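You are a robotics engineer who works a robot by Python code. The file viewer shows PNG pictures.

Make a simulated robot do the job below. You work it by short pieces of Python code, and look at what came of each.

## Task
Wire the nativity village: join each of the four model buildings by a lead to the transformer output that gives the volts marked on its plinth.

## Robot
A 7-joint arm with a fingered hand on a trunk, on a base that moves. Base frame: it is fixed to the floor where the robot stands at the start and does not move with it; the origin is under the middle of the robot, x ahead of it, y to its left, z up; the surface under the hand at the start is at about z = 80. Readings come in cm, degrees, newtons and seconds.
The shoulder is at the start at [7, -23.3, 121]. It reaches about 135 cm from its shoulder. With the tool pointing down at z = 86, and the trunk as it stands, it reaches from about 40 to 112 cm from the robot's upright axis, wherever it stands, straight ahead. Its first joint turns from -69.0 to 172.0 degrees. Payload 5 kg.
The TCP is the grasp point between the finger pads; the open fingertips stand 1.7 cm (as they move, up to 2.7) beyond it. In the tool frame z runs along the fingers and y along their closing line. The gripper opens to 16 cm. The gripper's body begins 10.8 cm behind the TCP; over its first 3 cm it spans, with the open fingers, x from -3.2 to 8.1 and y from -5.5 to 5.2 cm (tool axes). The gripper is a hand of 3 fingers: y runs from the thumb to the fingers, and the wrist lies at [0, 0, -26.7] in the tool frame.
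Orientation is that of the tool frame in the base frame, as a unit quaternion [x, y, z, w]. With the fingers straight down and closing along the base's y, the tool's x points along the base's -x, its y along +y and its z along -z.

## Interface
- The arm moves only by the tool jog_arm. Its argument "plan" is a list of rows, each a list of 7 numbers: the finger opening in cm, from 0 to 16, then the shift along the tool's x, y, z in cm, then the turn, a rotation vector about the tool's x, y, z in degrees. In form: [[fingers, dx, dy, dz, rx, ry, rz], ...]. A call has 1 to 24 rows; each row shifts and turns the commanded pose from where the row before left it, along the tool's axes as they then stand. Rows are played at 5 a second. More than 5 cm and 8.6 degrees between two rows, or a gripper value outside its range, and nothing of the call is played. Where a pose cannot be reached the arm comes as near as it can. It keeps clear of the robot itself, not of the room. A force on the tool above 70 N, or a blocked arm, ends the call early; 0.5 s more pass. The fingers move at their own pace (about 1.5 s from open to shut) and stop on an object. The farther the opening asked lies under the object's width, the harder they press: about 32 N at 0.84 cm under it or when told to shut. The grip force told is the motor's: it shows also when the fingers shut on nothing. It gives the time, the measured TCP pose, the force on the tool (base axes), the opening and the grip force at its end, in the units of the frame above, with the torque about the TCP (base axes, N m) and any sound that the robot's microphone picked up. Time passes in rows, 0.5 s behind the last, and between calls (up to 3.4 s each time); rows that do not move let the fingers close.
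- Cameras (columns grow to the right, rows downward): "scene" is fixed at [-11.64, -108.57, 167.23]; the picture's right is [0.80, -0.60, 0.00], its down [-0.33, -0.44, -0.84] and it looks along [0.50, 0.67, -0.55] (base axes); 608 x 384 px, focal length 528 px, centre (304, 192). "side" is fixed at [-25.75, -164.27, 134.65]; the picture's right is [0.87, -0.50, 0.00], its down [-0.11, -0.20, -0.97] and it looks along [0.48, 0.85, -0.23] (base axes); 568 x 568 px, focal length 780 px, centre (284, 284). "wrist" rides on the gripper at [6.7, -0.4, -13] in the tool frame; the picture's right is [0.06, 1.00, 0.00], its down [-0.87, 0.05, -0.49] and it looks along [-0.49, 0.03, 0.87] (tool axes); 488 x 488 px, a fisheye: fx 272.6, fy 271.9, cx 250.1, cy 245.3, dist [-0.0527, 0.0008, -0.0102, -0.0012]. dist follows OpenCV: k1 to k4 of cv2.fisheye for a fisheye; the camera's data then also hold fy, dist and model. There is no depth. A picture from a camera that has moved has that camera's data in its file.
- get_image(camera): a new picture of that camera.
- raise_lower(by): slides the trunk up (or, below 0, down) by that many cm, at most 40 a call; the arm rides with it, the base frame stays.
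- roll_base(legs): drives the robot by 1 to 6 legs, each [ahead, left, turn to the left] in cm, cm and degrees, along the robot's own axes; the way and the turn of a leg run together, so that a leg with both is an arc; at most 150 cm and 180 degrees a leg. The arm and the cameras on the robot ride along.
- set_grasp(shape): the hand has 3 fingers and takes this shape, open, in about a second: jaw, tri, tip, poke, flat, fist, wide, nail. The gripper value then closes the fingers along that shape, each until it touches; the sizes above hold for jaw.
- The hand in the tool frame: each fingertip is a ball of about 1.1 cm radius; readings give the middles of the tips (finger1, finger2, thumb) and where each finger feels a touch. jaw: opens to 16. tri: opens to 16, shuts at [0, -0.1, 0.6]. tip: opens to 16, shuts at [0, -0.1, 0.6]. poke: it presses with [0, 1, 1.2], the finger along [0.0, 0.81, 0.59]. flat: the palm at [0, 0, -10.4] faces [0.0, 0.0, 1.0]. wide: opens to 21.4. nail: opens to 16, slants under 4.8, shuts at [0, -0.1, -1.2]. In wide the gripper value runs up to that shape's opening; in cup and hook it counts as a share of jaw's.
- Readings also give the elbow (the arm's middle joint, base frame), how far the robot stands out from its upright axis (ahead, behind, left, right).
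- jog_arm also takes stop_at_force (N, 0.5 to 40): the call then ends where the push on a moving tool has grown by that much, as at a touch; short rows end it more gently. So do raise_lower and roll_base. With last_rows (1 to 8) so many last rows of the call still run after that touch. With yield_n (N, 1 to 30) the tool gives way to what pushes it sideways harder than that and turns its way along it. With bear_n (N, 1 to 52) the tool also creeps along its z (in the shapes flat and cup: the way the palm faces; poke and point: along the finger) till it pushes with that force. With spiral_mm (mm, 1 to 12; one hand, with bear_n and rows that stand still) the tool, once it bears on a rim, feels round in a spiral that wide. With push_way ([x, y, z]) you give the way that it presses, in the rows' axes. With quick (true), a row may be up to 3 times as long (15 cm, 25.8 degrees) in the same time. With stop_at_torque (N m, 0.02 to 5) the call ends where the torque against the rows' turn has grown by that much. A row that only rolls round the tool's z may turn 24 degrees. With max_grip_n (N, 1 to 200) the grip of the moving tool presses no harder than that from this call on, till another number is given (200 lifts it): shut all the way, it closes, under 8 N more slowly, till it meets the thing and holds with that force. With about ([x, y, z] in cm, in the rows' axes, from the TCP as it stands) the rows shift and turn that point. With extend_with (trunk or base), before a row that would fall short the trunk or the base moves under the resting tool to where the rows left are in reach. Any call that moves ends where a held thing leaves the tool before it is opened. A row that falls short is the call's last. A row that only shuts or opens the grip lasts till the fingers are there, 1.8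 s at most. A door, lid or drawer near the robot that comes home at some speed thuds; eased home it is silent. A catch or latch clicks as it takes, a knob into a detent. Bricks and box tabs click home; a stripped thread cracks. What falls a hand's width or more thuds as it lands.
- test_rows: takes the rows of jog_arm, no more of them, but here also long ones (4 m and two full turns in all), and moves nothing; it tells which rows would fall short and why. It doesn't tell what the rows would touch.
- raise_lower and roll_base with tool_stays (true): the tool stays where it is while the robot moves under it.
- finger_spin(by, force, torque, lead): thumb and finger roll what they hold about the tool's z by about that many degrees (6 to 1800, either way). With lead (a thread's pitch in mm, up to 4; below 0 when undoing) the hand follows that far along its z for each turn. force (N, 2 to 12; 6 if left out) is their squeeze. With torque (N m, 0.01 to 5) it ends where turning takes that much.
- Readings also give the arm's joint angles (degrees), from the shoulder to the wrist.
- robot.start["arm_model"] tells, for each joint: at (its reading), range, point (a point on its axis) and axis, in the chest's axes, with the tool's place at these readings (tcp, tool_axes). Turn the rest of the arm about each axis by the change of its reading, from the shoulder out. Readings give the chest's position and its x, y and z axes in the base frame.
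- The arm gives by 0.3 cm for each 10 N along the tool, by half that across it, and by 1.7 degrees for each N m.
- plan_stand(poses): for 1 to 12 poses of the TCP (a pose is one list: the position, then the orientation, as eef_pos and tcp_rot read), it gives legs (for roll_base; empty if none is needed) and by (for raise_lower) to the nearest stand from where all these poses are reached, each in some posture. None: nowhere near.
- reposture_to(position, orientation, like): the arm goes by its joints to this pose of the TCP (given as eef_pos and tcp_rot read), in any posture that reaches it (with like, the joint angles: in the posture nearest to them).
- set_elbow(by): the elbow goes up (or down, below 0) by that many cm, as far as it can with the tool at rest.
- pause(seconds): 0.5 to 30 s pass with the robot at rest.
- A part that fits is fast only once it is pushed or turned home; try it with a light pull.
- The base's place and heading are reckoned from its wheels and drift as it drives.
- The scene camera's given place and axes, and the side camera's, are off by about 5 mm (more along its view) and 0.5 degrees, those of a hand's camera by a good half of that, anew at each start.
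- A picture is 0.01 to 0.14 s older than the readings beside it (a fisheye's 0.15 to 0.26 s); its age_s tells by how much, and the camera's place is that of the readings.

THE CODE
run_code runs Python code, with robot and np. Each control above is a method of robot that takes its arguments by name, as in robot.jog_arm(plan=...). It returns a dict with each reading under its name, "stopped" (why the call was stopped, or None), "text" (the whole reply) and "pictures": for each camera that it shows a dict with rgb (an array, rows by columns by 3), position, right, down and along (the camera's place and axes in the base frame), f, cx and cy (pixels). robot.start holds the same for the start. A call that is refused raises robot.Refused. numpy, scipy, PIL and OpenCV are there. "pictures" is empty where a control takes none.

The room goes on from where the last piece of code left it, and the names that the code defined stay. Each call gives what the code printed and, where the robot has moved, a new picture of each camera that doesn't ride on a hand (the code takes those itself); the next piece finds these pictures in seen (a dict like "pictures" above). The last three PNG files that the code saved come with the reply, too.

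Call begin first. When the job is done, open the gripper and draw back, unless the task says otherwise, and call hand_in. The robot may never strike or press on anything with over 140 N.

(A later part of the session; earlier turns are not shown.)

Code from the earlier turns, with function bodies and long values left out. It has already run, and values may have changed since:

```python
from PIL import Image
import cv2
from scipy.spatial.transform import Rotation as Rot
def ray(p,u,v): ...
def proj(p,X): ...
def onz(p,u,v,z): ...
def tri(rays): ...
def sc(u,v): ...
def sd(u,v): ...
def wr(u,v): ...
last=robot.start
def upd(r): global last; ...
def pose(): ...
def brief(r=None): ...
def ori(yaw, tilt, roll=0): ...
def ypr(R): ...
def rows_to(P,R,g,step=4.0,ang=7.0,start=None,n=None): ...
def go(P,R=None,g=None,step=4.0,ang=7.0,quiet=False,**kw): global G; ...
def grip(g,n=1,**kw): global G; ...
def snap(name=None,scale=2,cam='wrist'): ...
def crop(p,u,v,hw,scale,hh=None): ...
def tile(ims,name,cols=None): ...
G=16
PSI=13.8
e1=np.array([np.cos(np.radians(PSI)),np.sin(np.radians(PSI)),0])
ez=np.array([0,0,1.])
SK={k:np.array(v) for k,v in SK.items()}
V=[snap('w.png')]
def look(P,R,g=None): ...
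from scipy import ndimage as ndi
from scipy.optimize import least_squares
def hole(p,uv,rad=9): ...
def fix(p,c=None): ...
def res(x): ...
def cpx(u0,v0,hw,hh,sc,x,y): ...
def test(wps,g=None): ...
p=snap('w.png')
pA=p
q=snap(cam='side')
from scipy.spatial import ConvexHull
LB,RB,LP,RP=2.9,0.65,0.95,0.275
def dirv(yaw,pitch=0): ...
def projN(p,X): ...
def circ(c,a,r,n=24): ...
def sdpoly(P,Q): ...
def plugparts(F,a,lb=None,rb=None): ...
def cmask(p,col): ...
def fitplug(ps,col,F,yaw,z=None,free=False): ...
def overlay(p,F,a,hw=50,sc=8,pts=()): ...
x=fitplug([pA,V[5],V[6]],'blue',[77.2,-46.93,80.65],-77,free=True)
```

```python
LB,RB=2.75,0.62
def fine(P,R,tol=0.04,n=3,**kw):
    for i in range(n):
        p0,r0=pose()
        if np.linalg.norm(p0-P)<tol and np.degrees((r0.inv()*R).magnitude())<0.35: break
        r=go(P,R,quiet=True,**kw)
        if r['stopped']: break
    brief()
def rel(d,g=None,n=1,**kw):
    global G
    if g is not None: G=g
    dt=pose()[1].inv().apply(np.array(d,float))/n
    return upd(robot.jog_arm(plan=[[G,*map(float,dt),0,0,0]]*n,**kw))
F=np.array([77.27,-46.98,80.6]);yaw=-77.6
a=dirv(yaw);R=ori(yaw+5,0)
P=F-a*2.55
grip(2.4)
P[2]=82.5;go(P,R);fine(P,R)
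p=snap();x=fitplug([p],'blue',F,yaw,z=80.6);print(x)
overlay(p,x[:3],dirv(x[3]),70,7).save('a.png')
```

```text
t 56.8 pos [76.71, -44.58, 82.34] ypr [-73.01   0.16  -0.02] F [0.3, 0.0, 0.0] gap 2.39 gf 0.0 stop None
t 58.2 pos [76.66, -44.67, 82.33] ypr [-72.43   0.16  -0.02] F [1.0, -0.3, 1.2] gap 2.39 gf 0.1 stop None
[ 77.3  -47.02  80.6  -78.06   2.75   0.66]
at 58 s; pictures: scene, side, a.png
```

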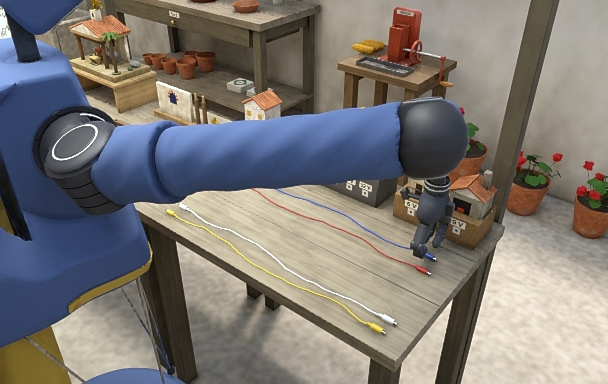

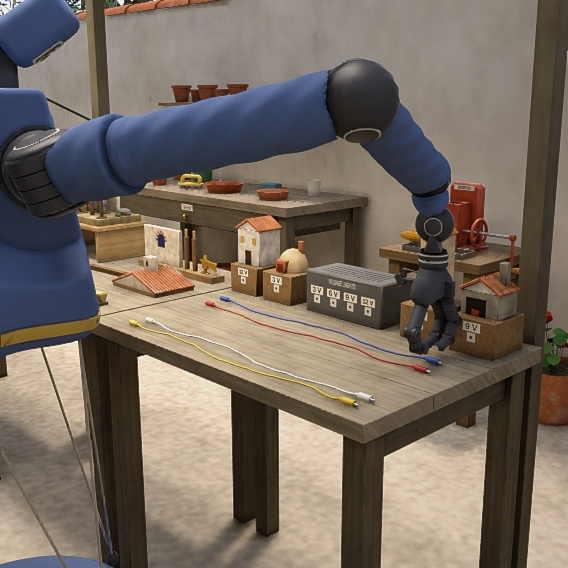

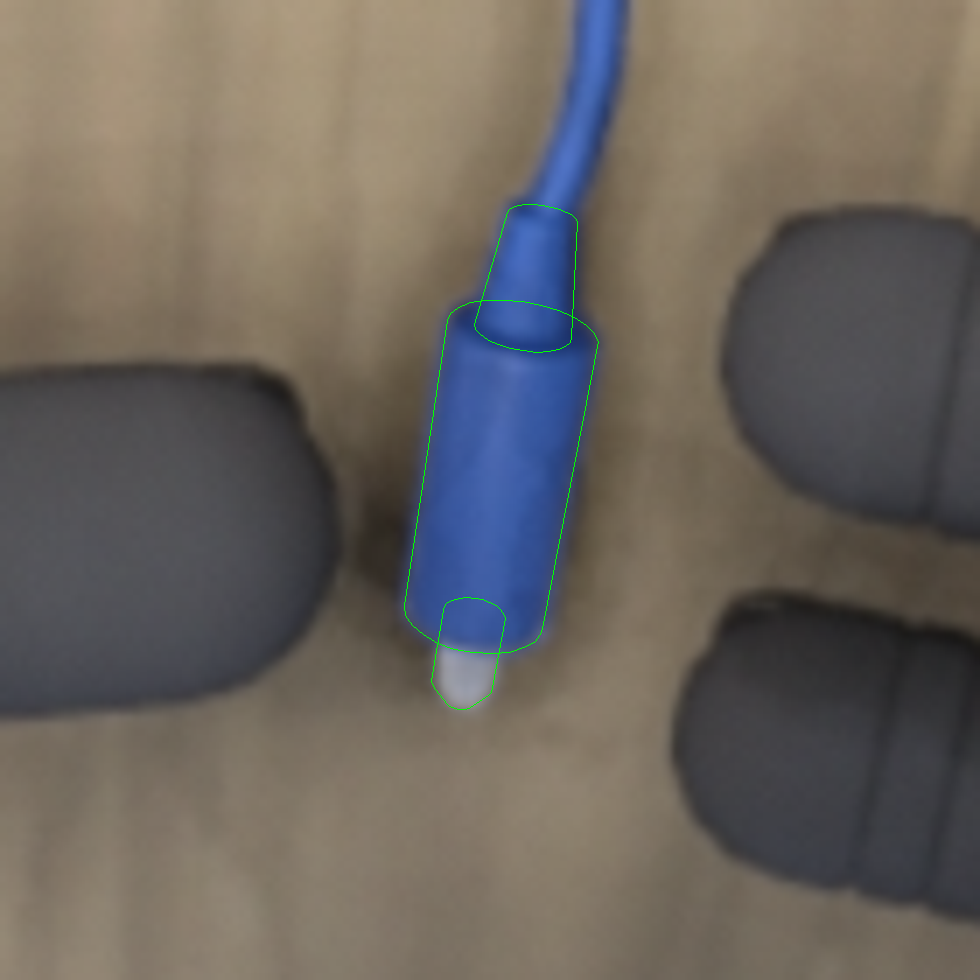

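```python
F=x[:3];yaw=x[3]
for d in [[0,0,0],[0,0,0],[0,0,.2],[0,0,.2],[0,0,0],[0,.1,0],[0,.1,0],[0,.1,0],[0,-.1,0],[0,-.1,0],[.1,0,0],[.1,0,0],[-.1,0,0],[-.1,0,0],[0,0,-.1],[0,0,-.1]]:
    p0=pose()[0];rel(d);print(d,pose()[0]-p0,pose()[0],ypr(pose()[1]),last['t'])
```

```text
[0, 0, 0] [0.01 0.02 0.  ] [ 76.67 -44.65  82.33] [-72.43   0.16  -0.02] 58.5
[0, 0, 0] [-0.01 -0.01  0.01] [ 76.66 -44.66  82.34] [-72.43   0.16  -0.02] 58.8
[0, 0, 0.2] [-0.1   0.09  0.23] [ 76.56 -44.57  82.57] [-72.43   0.18   0.14] 59.3
[0, 0, 0.2] [ 0.09 -0.09  0.14] [ 76.65 -44.66  82.71] [-72.43   0.16  -0.02] 60.0
[0, 0, 0] [ 0.03 -0.04  0.02] [ 76.68 -44.7   82.73] [-72.43   0.16  -0.02] 60.3
[0, 0.1, 0] [0.07 0.19 0.1 ] [ 76.75 -44.51  82.83] [-72.43   0.16  -0.02] 60.8
[0, 0.1, 0] [-0.04  0.11  0.1 ] [ 76.71 -44.4   82.93] [-72.43   0.16  -0.02] 61.3
[0, 0.1, 0] [ 0.    0.   -0.01] [ 76.71 -44.4   82.92] [-72.43   0.16  -0.02] 61.6
[0, -0.1, 0] [0. 0. 0.] [ 76.71 -44.4   82.92] [-72.43   0.16  -0.02] 61.9
[0, -0.1, 0] [-0.13 -0.12  0.  ] [ 76.58 -44.52  82.92] [-72.43   0.16  -0.02] 62.4
[0.1, 0, 0] [ 0.22  0.04 -0.01] [ 76.8  -44.48  82.91] [-72.43   0.09   0.07] 62.9
[0.1, 0, 0] [ 0.18  0.08 -0.08] [ 76.98 -44.4   82.83] [-72.43   0.16  -0.02] 63.6
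[-0.1, 0, 0] [-0.05 -0.01  0.04] [ 76.93 -44.41  82.87] [-72.43   0.16  -0.02] 64.2
[-0.1, 0, 0] [-0.28 -0.16 -0.09] [ 76.65 -44.57  82.78] [-72.43   0.16  -0.02] 64.6
[0, 0, -0.1] [0.13 0.06 0.02] [ 76.78 -44.51  82.8 ] [-72.43   0.16  -0.02] 65.1
[0, 0, -0.1] [-0.06 -0.02 -0.09] [ 76.72 -44.53  82.71] [-72.43   0.16  -0.02] 65.5
at 66 s; pictures: scene, side
```

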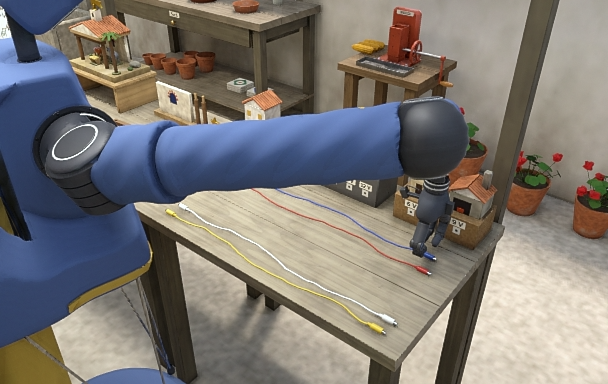

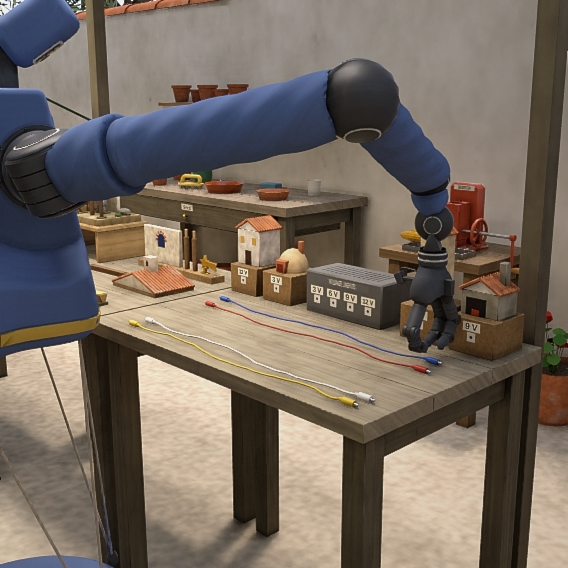

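```python
a=dirv(yaw);R=ori(yaw+5,0);P=F-a*2.55
P[2]=81.0;go(P,R);print(P)
r=rel([0,0,-1.6],n=8,stop_at_force=3);print(r['text'])
p=snap();x=fitplug([p],'blue',F,yaw,z=80.6);print(x)
def intool(X): 
    p0,r0=pose();return r0.inv().apply(np.array(X)-p0)
print(intool(x[:3]))
overlay(p,x[:3],dirv(x[3]),70,7).save('a.png')
```

```text
t 66.2 pos [76.74, -44.46, 80.89] ypr [-73.08  -0.27   0.37] F [0.0, -0.9, -1.0] gap 2.39 gf 0.2 stop None
[ 76.77 -44.52  81.  ]
t: 68.1
eef_pos: [76.73, -44.47, 79.85]
tcp_rot: [0.595, 0.803, 0.004, 0.0]
contact_force: [-0.6, 0.5, -0.2]
wrist_torque: [-0.01, 0.02, -0.05]
finger_gap: 2.4
grasp_force: 0.1
shape: nail
fingertips: [[1.4, 2.28, -1.29], [-1.47, 2.2, -1.17], [0.04, -2.49, -1.32]]
touch: [-, -, [0.01, -2.44, -0.13]]
joint angles: [110.8, 51.9, -127.5, 98.3, -67.2, 9.3, 117.1]
elbow: [42.39, -65.69, 131.81]
joints allow a turn about the tool's z of: [60.0, -290.0]
trunk travel left (down, up): [-59.8, 34.2]
robot x, y, heading: [0.1, 0.1, 0.2]
stands out: [85.7, 28.0, 28.0, 76.4]
chest position: [0.5, -0.56, 120.68]
chest axes: [[1.0, 0.0, -0.0043], [0.0, 1.0, 0.005], [0.0043, -0.005, 1.0]]
stopped in row 7: the force on the tool changed by as much as was asked; the commanded pose now lies on the row's line, as far along as the tool got
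[ 77.36 -47.14  80.6  -77.33   2.76   0.67]
[-2.74 -0.17 -0.76]
at 68 s; pictures: scene, side, a.png
```

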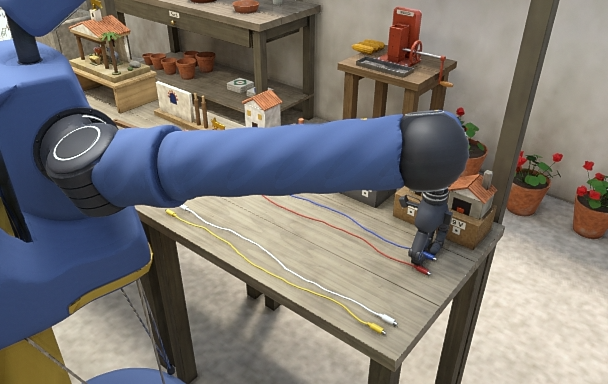

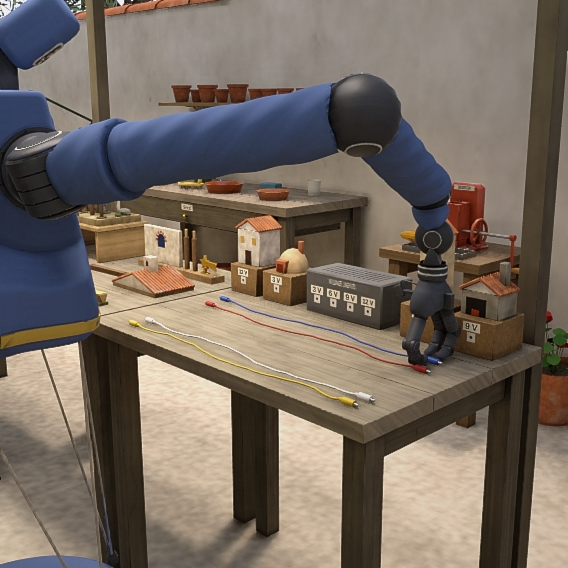

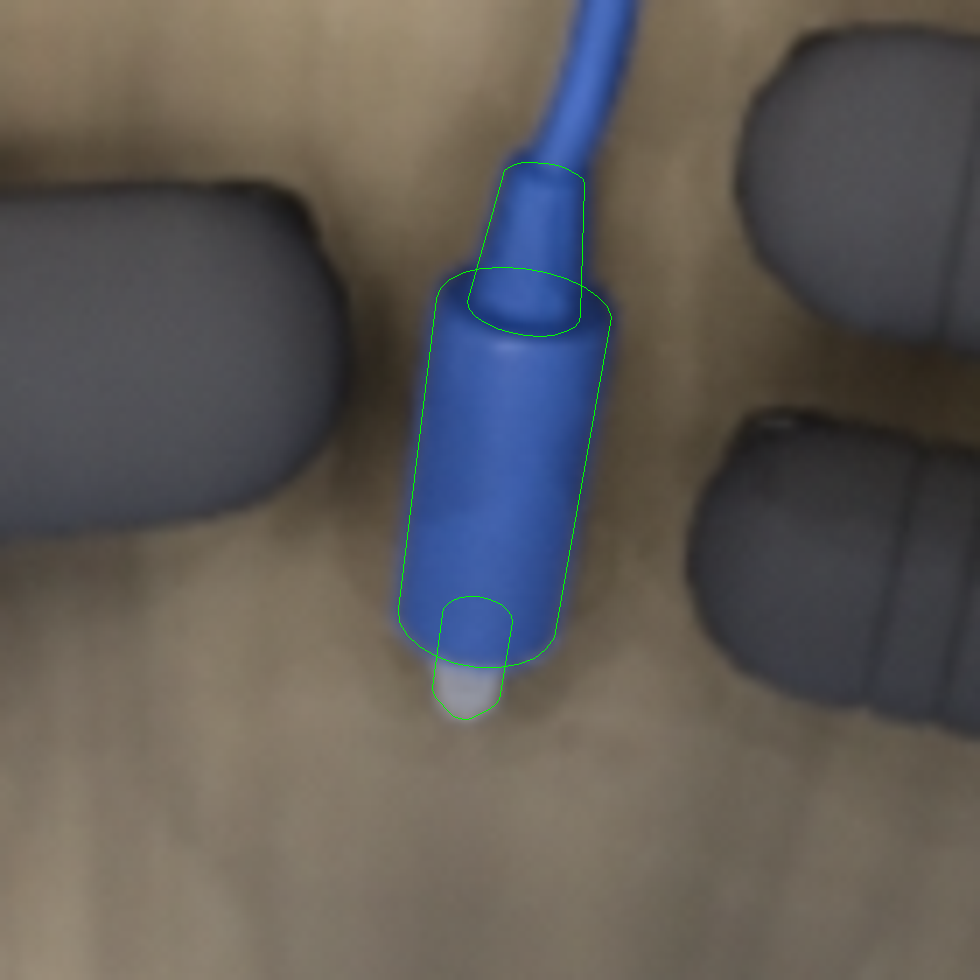

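```python
rel(a*0.22+ez*0.05)
G=0
r=upd(robot.jog_arm(plan=[[0,0,0,0,0,0,0]]*8,max_grip_n=5,bear_n=3));print(r['text'])
p=snap();x=fitplug([p],'blue',x[:3],x[3],z=80.6);print(x,intool(x[:3]),x[3]-ypr(pose()[1])[0])
overlay(p,x[:3],dirv(x[3]),70,7).save('a.png')
```

```text
t: 71.5
eef_pos: [76.72, -44.69, 79.91]
tcp_rot: [0.595, 0.803, 0.004, 0.0]
contact_force: [-0.2, 0.9, 2.5]
mean force: [-0.12, 0.45, 3.12]
wrist_torque: [-0.04, -0.03, 0.02]
finger_gap: 0.52
grasp_force: 5.3
shape: nail
fingertips: [[1.54, 1.11, -1.25], [-1.5, 1.33, -1.2], [0.01, -1.6, -1.31]]
touch: [[1.35, 0.19, -0.95], [-1.53, 0.56, -0.7], [-0.1, -0.72, -1.0]]
joint angles: [110.8, 52.1, -127.5, 98.2, -67.2, 9.2, 116.9]
elbow: [42.24, -65.8, 131.9]
joints allow a turn about the tool's z of: [60.0, -290.0]
trunk travel left (down, up): [-59.8, 34.2]
robot x, y, heading: [0.1, 0.1, 0.2]
stands out: [85.0, 28.0, 28.0, 76.4]
chest position: [0.47, -0.6, 120.63]
chest axes: [[1.0, 0.0, -0.0041], [0.0, 1.0, 0.0049], [0.0041, -0.0049, 1.0]]
[ 77.33 -47.05  80.6  -77.57   2.77   0.64] [-2.43 -0.1  -0.7 ] -4.497909050180766
at 72 s; pictures: scene, side, a.png
```

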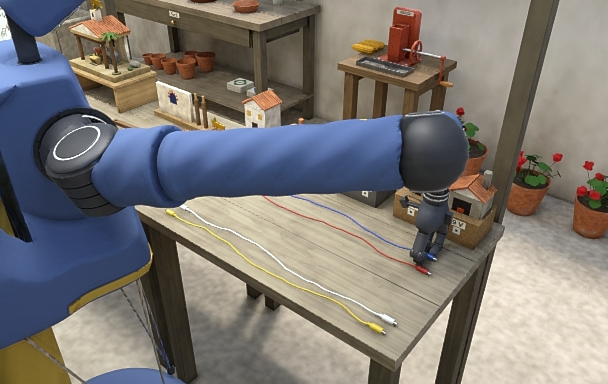

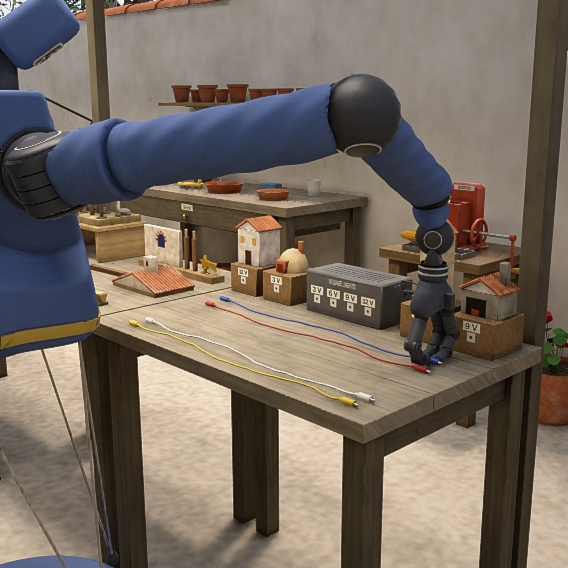

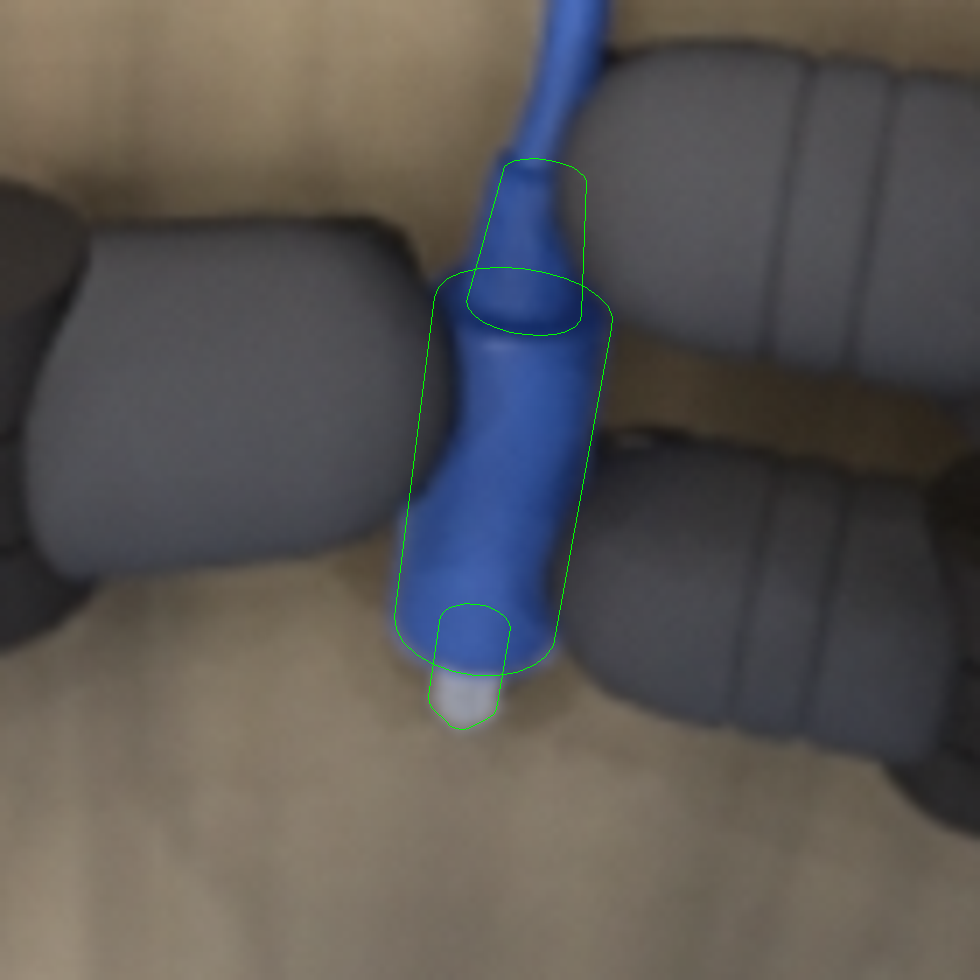

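```python
r=rel([0,0,2.4],n=3);print(r['text'])
p1=snap()
r=grip(0,4,max_grip_n=12);print(r['text'])
p2=snap()
q=snap(cam='side');q2=snap(cam='scene')
tile([crop(p1,250,245,70,6),crop(p2,250,245,70,6),crop(q,430,345,35,12),crop(q2,425,245,35,12)],'a.png',2)
```

```text
t: 76.0
eef_pos: [76.86, -44.72, 82.23]
tcp_rot: [0.595, 0.803, 0.005, 0.001]
contact_force: [1.0, 0.3, 0.1]
wrist_torque: [-0.02, -0.02, 0.02]
finger_gap: 0.48
grasp_force: 5.0
shape: nail
fingertips: [[1.54, 1.11, -1.25], [-1.5, 1.33, -1.2], [0.01, -1.6, -1.31]]
touch: [[1.42, 0.22, -0.76], [-1.55, 0.41, -0.92], [-0.1, -0.67, -0.96]]
joint angles: [112.3, 52.5, -126.6, 98.6, -69.1, 10.1, 116.8]
elbow: [41.71, -65.95, 132.66]
joints allow a turn about the tool's z of: [60.0, -290.0]
trunk travel left (down, up): [-59.8, 34.2]
robot x, y, heading: [0.1, 0.1, 0.2]
stands out: [85.0, 28.0, 28.0, 76.7]
chest position: [0.48, -0.62, 120.63]
chest axes: [[1.0, 0.0001, -0.0042], [0.0, 1.0, 0.005], [0.0042, -0.005, 1.0]]
t: 76.9
eef_pos: [76.85, -44.74, 82.18]
tcp_rot: [0.595, 0.803, 0.004, 0.0]
contact_force: [0.4, 0.5, -0.3]
mean force: [-0.16, 0.4, 0.1]
wrist_torque: [0.0, 0.03, 0.0]
finger_gap: 0.43
grasp_force: 11.8
shape: nail
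fingertips: [[1.54, 1.11, -1.25], [-1.5, 1.33, -1.2], [-0.01, -1.48, -1.46]]
touch: [[1.45, 0.3, -0.81], [-1.46, 0.35, -0.94], [-0.02, -0.62, -1.0]]
joint angles: [112.2, 52.4, -126.7, 98.6, -69.1, 10.2, 116.8]
elbow: [41.71, -66.12, 132.66]
joints allow a turn about the tool's z of: [60.0, -290.0]
trunk travel left (down, up): [-59.8, 34.2]
robot x, y, heading: [0.1, 0.1, 0.2]
stands out: [85.0, 28.0, 28.0, 76.6]
chest position: [0.5, -0.62, 120.63]
chest axes: [[1.0, 0.0, -0.0044], [0.0, 1.0, 0.0051], [0.0044, -0.0051, 1.0]]
at 77 s; pictures: scene, side, a.png
```

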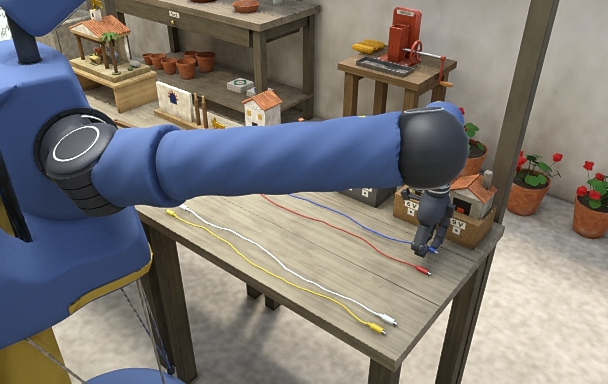

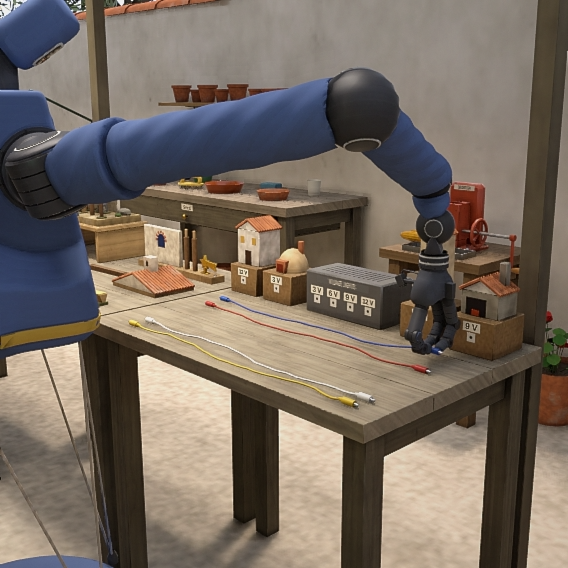

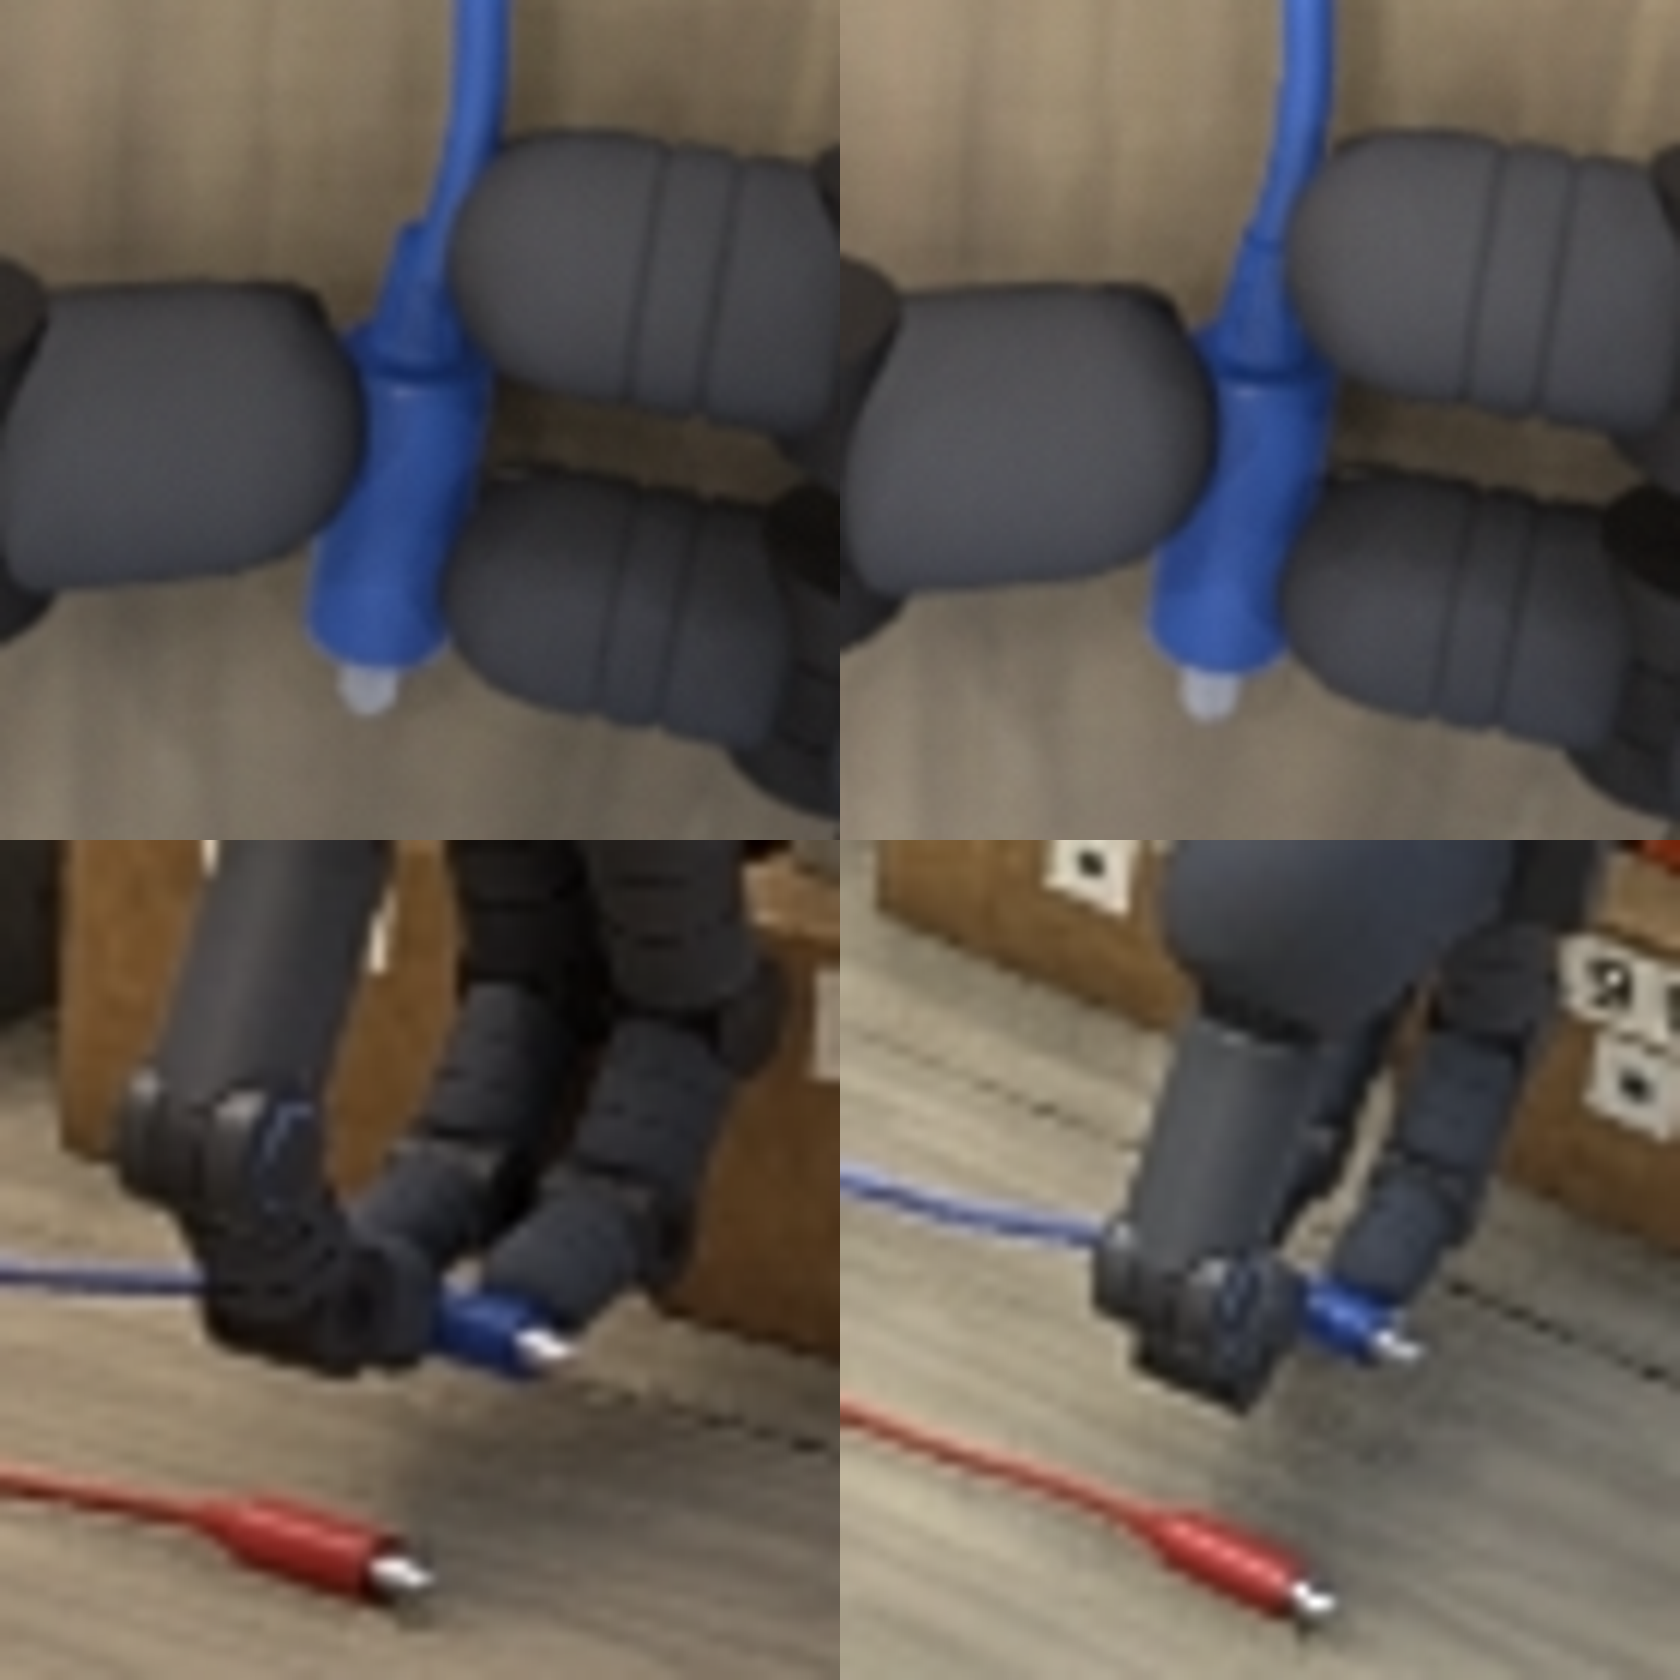

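```python
def tray(p,u,v):
    o,d=ray(fix(p),u,v);P0,Rr=p['tcp'];return Rr.inv().apply(o-P0),Rr.inv().apply(d)
def tplane(p,u,v,ax,val):
    o,d=tray(p,u,v);return o+d*(val-o[ax])/d[ax]
for nm,(u,v),xv in [('th dist',(135,226),1.25),('th mid',(60,263),1.6),('f dist',(372.5,214),2.6),('f mid',(449,257),2.8)]:
    print(nm,tplane(pA,u,v,0,xv))
Image.fromarray(p2['rgb']).resize((976,976),Image.LANCZOS).save('w.png')
print(tplane(p2,*cpx(250,245,70,70,6,368,700),2,-0.65))
```

```text
th dist [ 1.25 -5.17 -2.19]
th mid [ 1.6  -6.84 -6.02]
f dist [ 2.6   5.17 -2.47]
f mid [ 2.8   6.89 -6.19]
[-3.19 -0.36 -0.65]
at 77 s; pictures: w.png
```

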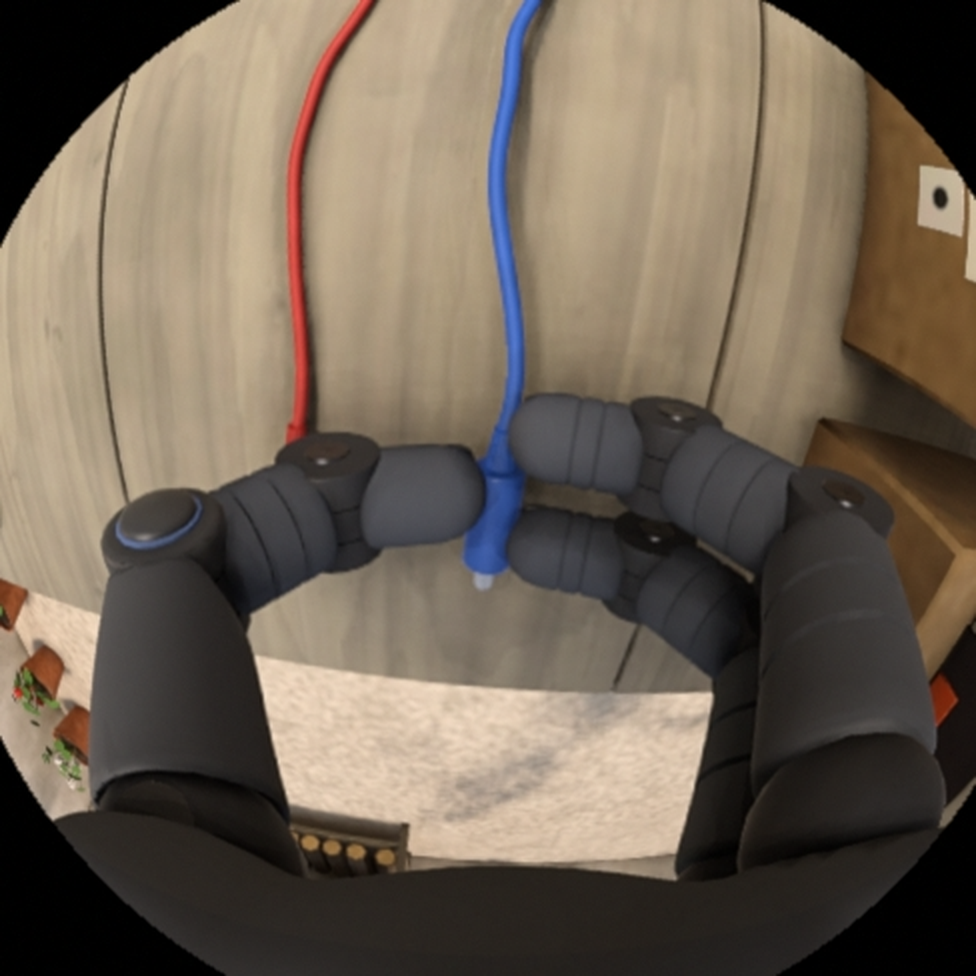

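```python
TIP=np.array([-3.46,-0.38,-0.65]);AL=5.0
def plugpose(X,back,roll=0,dyaw=0,pitch=0):
    R=Rot.from_euler('z',PSI+dyaw,degrees=True)*Rot.from_euler('x',roll,degrees=True)*Rot.from_euler('y',-pitch,degrees=True)*ori(AL,0)
    return X-e1*back-R.apply(TIP),R
PSI=13.87;e1=dirv(PSI);e2=dirv(PSI+90)
go(pose()[0]+[0,0,4],step=1.5)
go([73,-35,87],ori(-30,0),step=1.5,ang=5)
P,R=plugpose(SK['t12'],2.5)
go(P+ez*1.5,R,step=1.5,ang=5)
go(P,R,step=1)
upd(robot.pause(seconds=.5));print(last['text'])
p=snap('w.png');crop(p,245,280,60,8).save('a.png')
```

```text
t 81.8 pos [76.82, -44.74, 86.25] ypr [-73.08  -0.25   0.53] F [-0.4, -0.3, -0.8] gap 0.42 gf 12.2 stop None
t 84.0 pos [73.01, -34.96, 86.99] ypr [-30.13  -0.3   -0.2 ] F [0.2, -0.1, -0.5] gap 0.41 gf 12.2 stop None
t 86.7 pos [74.29, -18.91, 84.77] ypr [18.64  0.11 -0.02] F [0.6, 0.5, 0.1] gap 0.4 gf 12.3 stop None
t 87.6 pos [74.61, -18.96, 83.23] ypr [19.11 -0.11  0.02] F [0.6, -0.5, -0.2] gap 0.4 gf 12.1 stop None
t: 88.1
eef_pos: [74.63, -18.95, 83.24]
tcp_rot: [-0.166, 0.986, 0.0, -0.001]
contact_force: [-0.9, -0.2, -1.3]
mean force: [-0.28, -0.37, -0.16]
wrist_torque: [-0.01, 0.02, -0.02]
finger_gap: 0.4
grasp_force: 11.6
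shape: nail
fingertips: [[1.45, 1.04, -1.22], [-1.5, 1.33, -1.2], [-0.01, -1.48, -1.46]]
touch: [[1.4, 0.35, -0.71], [-1.5, 0.41, -0.99], [-0.09, -0.52, -1.01]]
joint angles: [113.0, 32.8, -125.9, 107.3, -62.8, 11.6, 52.1]
elbow: [52.82, -51.02, 137.82]
trunk travel left (down, up): [-59.8, 34.2]
robot x, y, heading: [0.1, 0.1, 0.2]
stands out: [80.0, 28.0, 28.0, 61.3]
chest position: [0.56, -0.49, 120.85]
chest axes: [[1.0, 0.0, -0.0048], [0.0, 1.0, 0.0037], [0.0048, -0.0037, 1.0]]
at 88 s; pictures: scene, side, w.png, a.png
```

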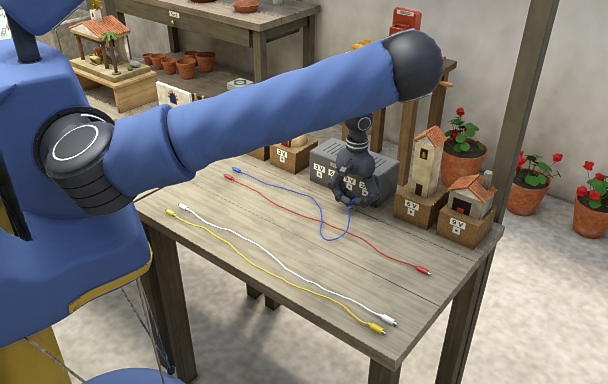

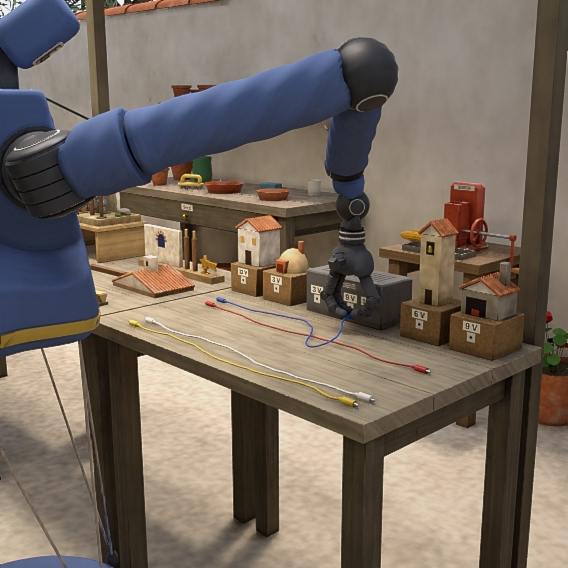

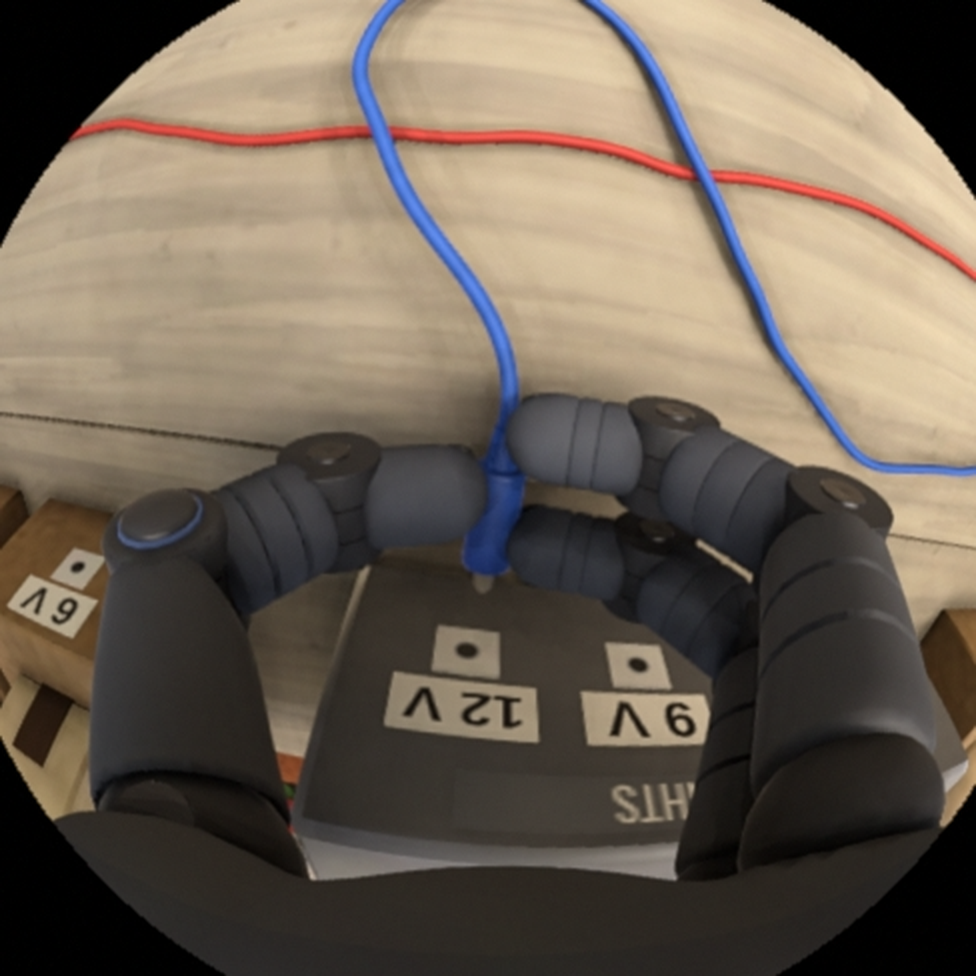

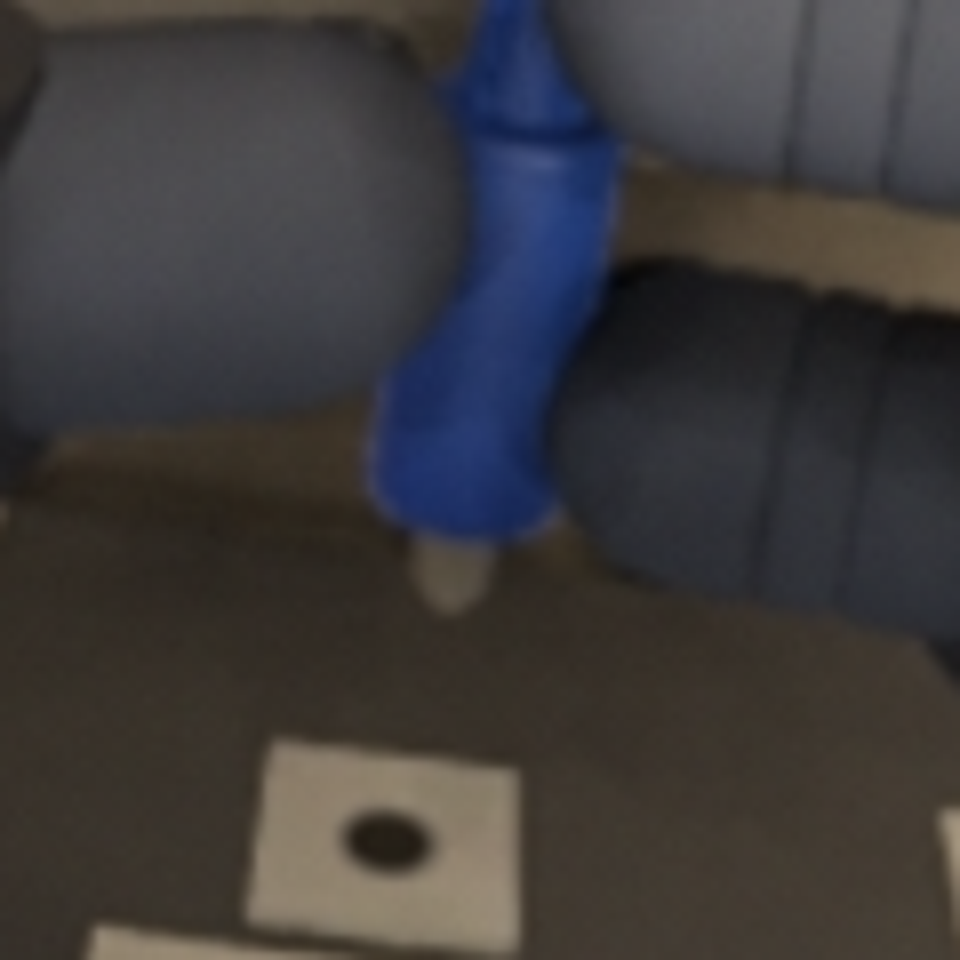

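```python
def seehole(p,k,verbose=True):
    q=fix(p);uv=proj(q,SK[k]);h=hole(p,uv,8)
    if h is None: print('no hole',uv);return None
    o,d=ray(q,*h);Xz=o+d*(SK[k][2]-o[2])/d[2];Xf=o+d*((SK[k]-o)@e1)/(d@e1)
    if verbose: print('hole px',h,'pred',uv,'on face de2,dz',(Xf-SK[k])@e2,(Xf-SK[k])[2])
    return Xf
def tipw():
    P0,Rr=pose();return P0+Rr.apply(TIP)
def off(X): 
    d=tipw()-X;return np.array([d@e1,d@e2,d[2]])
X=seehole(p,'t12');print(off(X))
print(tplane(p,*cpx(245,280,60,60,8,450,575),2,-0.65))
d=off(X);rel(e1*(-0.8-d[0])-e2*d[1]-ez*d[2],n=3);upd(robot.pause(seconds=.5));brief()
p=snap();X=seehole(p,'t12');print(off(SK['t12']))
crop(p,245,280,40,12).save('a.png')
```

```text
hole px [232.99 324.79] pred [234.57 324.41] on face de2,dz -0.09628838245098367 0.048925413498338344
[-2.28  0.1  -0.19]
[-3.13 -0.31 -0.65]
t 93.3 pos [75.89, -18.69, 83.77] ypr [19.11 -0.11  0.02] F [0.4, 0.3, 1.3] gap 0.4 gf 12.5 stop None
no hole [238.56 305.04]
[-0.99 -0.05  0.38]
at 93 s; pictures: scene, side, a.png
```

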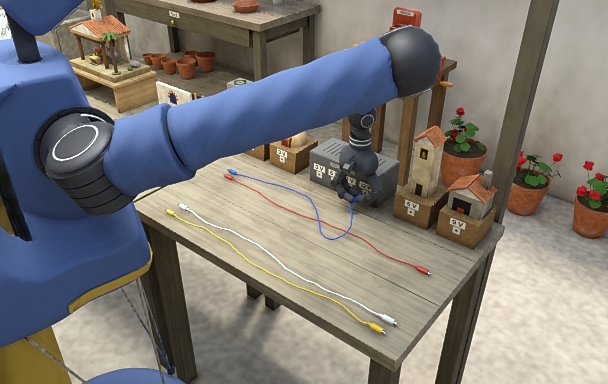

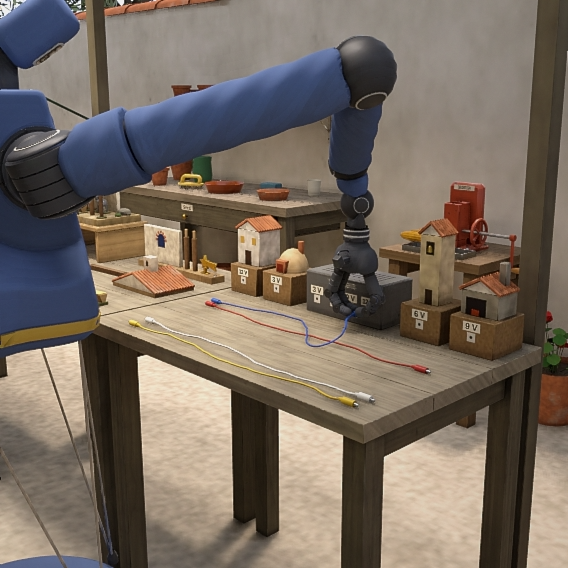

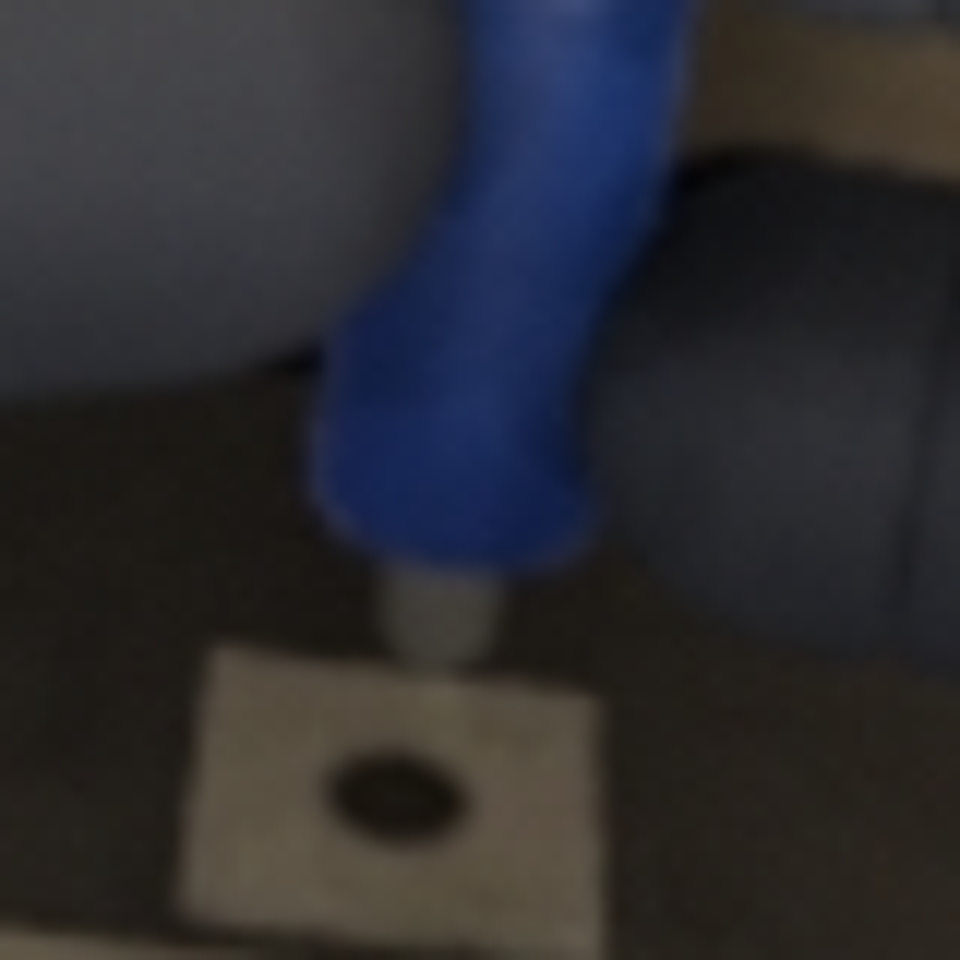

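```python
def hole(p,uv,rad=9):
    g=p['rgb'].astype(float).mean(2)
    s=ndi.gaussian_filter(g,1.2)
    yy,xx=np.mgrid[-11:12,-11:12];rr=np.hypot(xx,yy*1.25)
    u0,v0=int(round(uv[0])),int(round(uv[1]))
    if not(24<u0<464 and 24<v0<464): return None
    best=None
    for v in range(v0-rad,v0+rad+1):
        for u in range(u0-rad,u0+rad+1):
            w=s[v-11:v+12,u-11:u+12]
            hi=np.percentile(w[(rr>6)&(rr<8.5)],25)
            sc_=(hi-s[v,u])/(hi+10)
            if best is None or sc_>best[0]: best=(sc_,u,v)
    c,u,v=best
    if c<0.35: return None
    uu,vv=float(u),float(v)
    w=g[v-11:v+12,u-11:u+12]
    for it in range(4):
        r2=np.hypot(xx-(uu-u),(yy-(vv-v))*1.25)
        hi=np.median(w[(r2>7)&(r2<9)]);lo=s[v,u]
        wt=np.clip((hi*0.75+lo*0.25-w),0,None)*(r2<7.5)
        uu=u+(wt*xx).sum()/wt.sum();vv=v+(wt*yy).sum()/wt.sum()
    return np.array([uu,vv])
X=seehole(p,'t12')
TIP=np.array([-3.42,-0.35,-0.65])
def align(X,back,tol=0.06,n=8,gain=0.6):
    for i in range(n):
        d=off(X)+[back,0,0]
        if abs(d[1])<tol and abs(d[2])<tol and abs(d[0])<0.2: break
        rel(-(e1*d[0]+e2*d[1]+ez*d[2])*gain)
    print('aligned',i,off(X))
X=SK['t12']-e2*0.07+ez*0.03
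align(X,0.5)
def push(dist,X,step=0.15,fmax=3,**kw):
    r=rel(e1*dist,n=max(1,int(round(dist/step))),stop_at_force=fmax,**kw)
    f=np.array(r['contact_force']);print('off',off(X),'F(e1,e2,z)',np.array([f@e1,f@e2,f[2]]),'gap',r['finger_gap'],'touch',r.get('touch'),r['stopped'],[l for l in r['text'].split('\n') if 'sound' in l or 'heard' in l])
    return r
r=push(0.9,X)
p=snap();crop(p,245,280,40,12).save('a.png')
```

```text
hole px [237.58 306.01] pred [238.56 305.04] on face de2,dz -0.05540944394529416 0.09699802579437744
aligned 4 [-0.45  0.03 -0.04]
off [0.25 0.11 0.04] F(e1,e2,z) [-1.46 -0.05 -0.3 ] gap 0.4 touch [[1.41, 0.3, -0.64], [-1.56, 0.41, -1.03], [-0.11, -0.6, -0.92]] None []
at 97 s; pictures: scene, side, a.png
```

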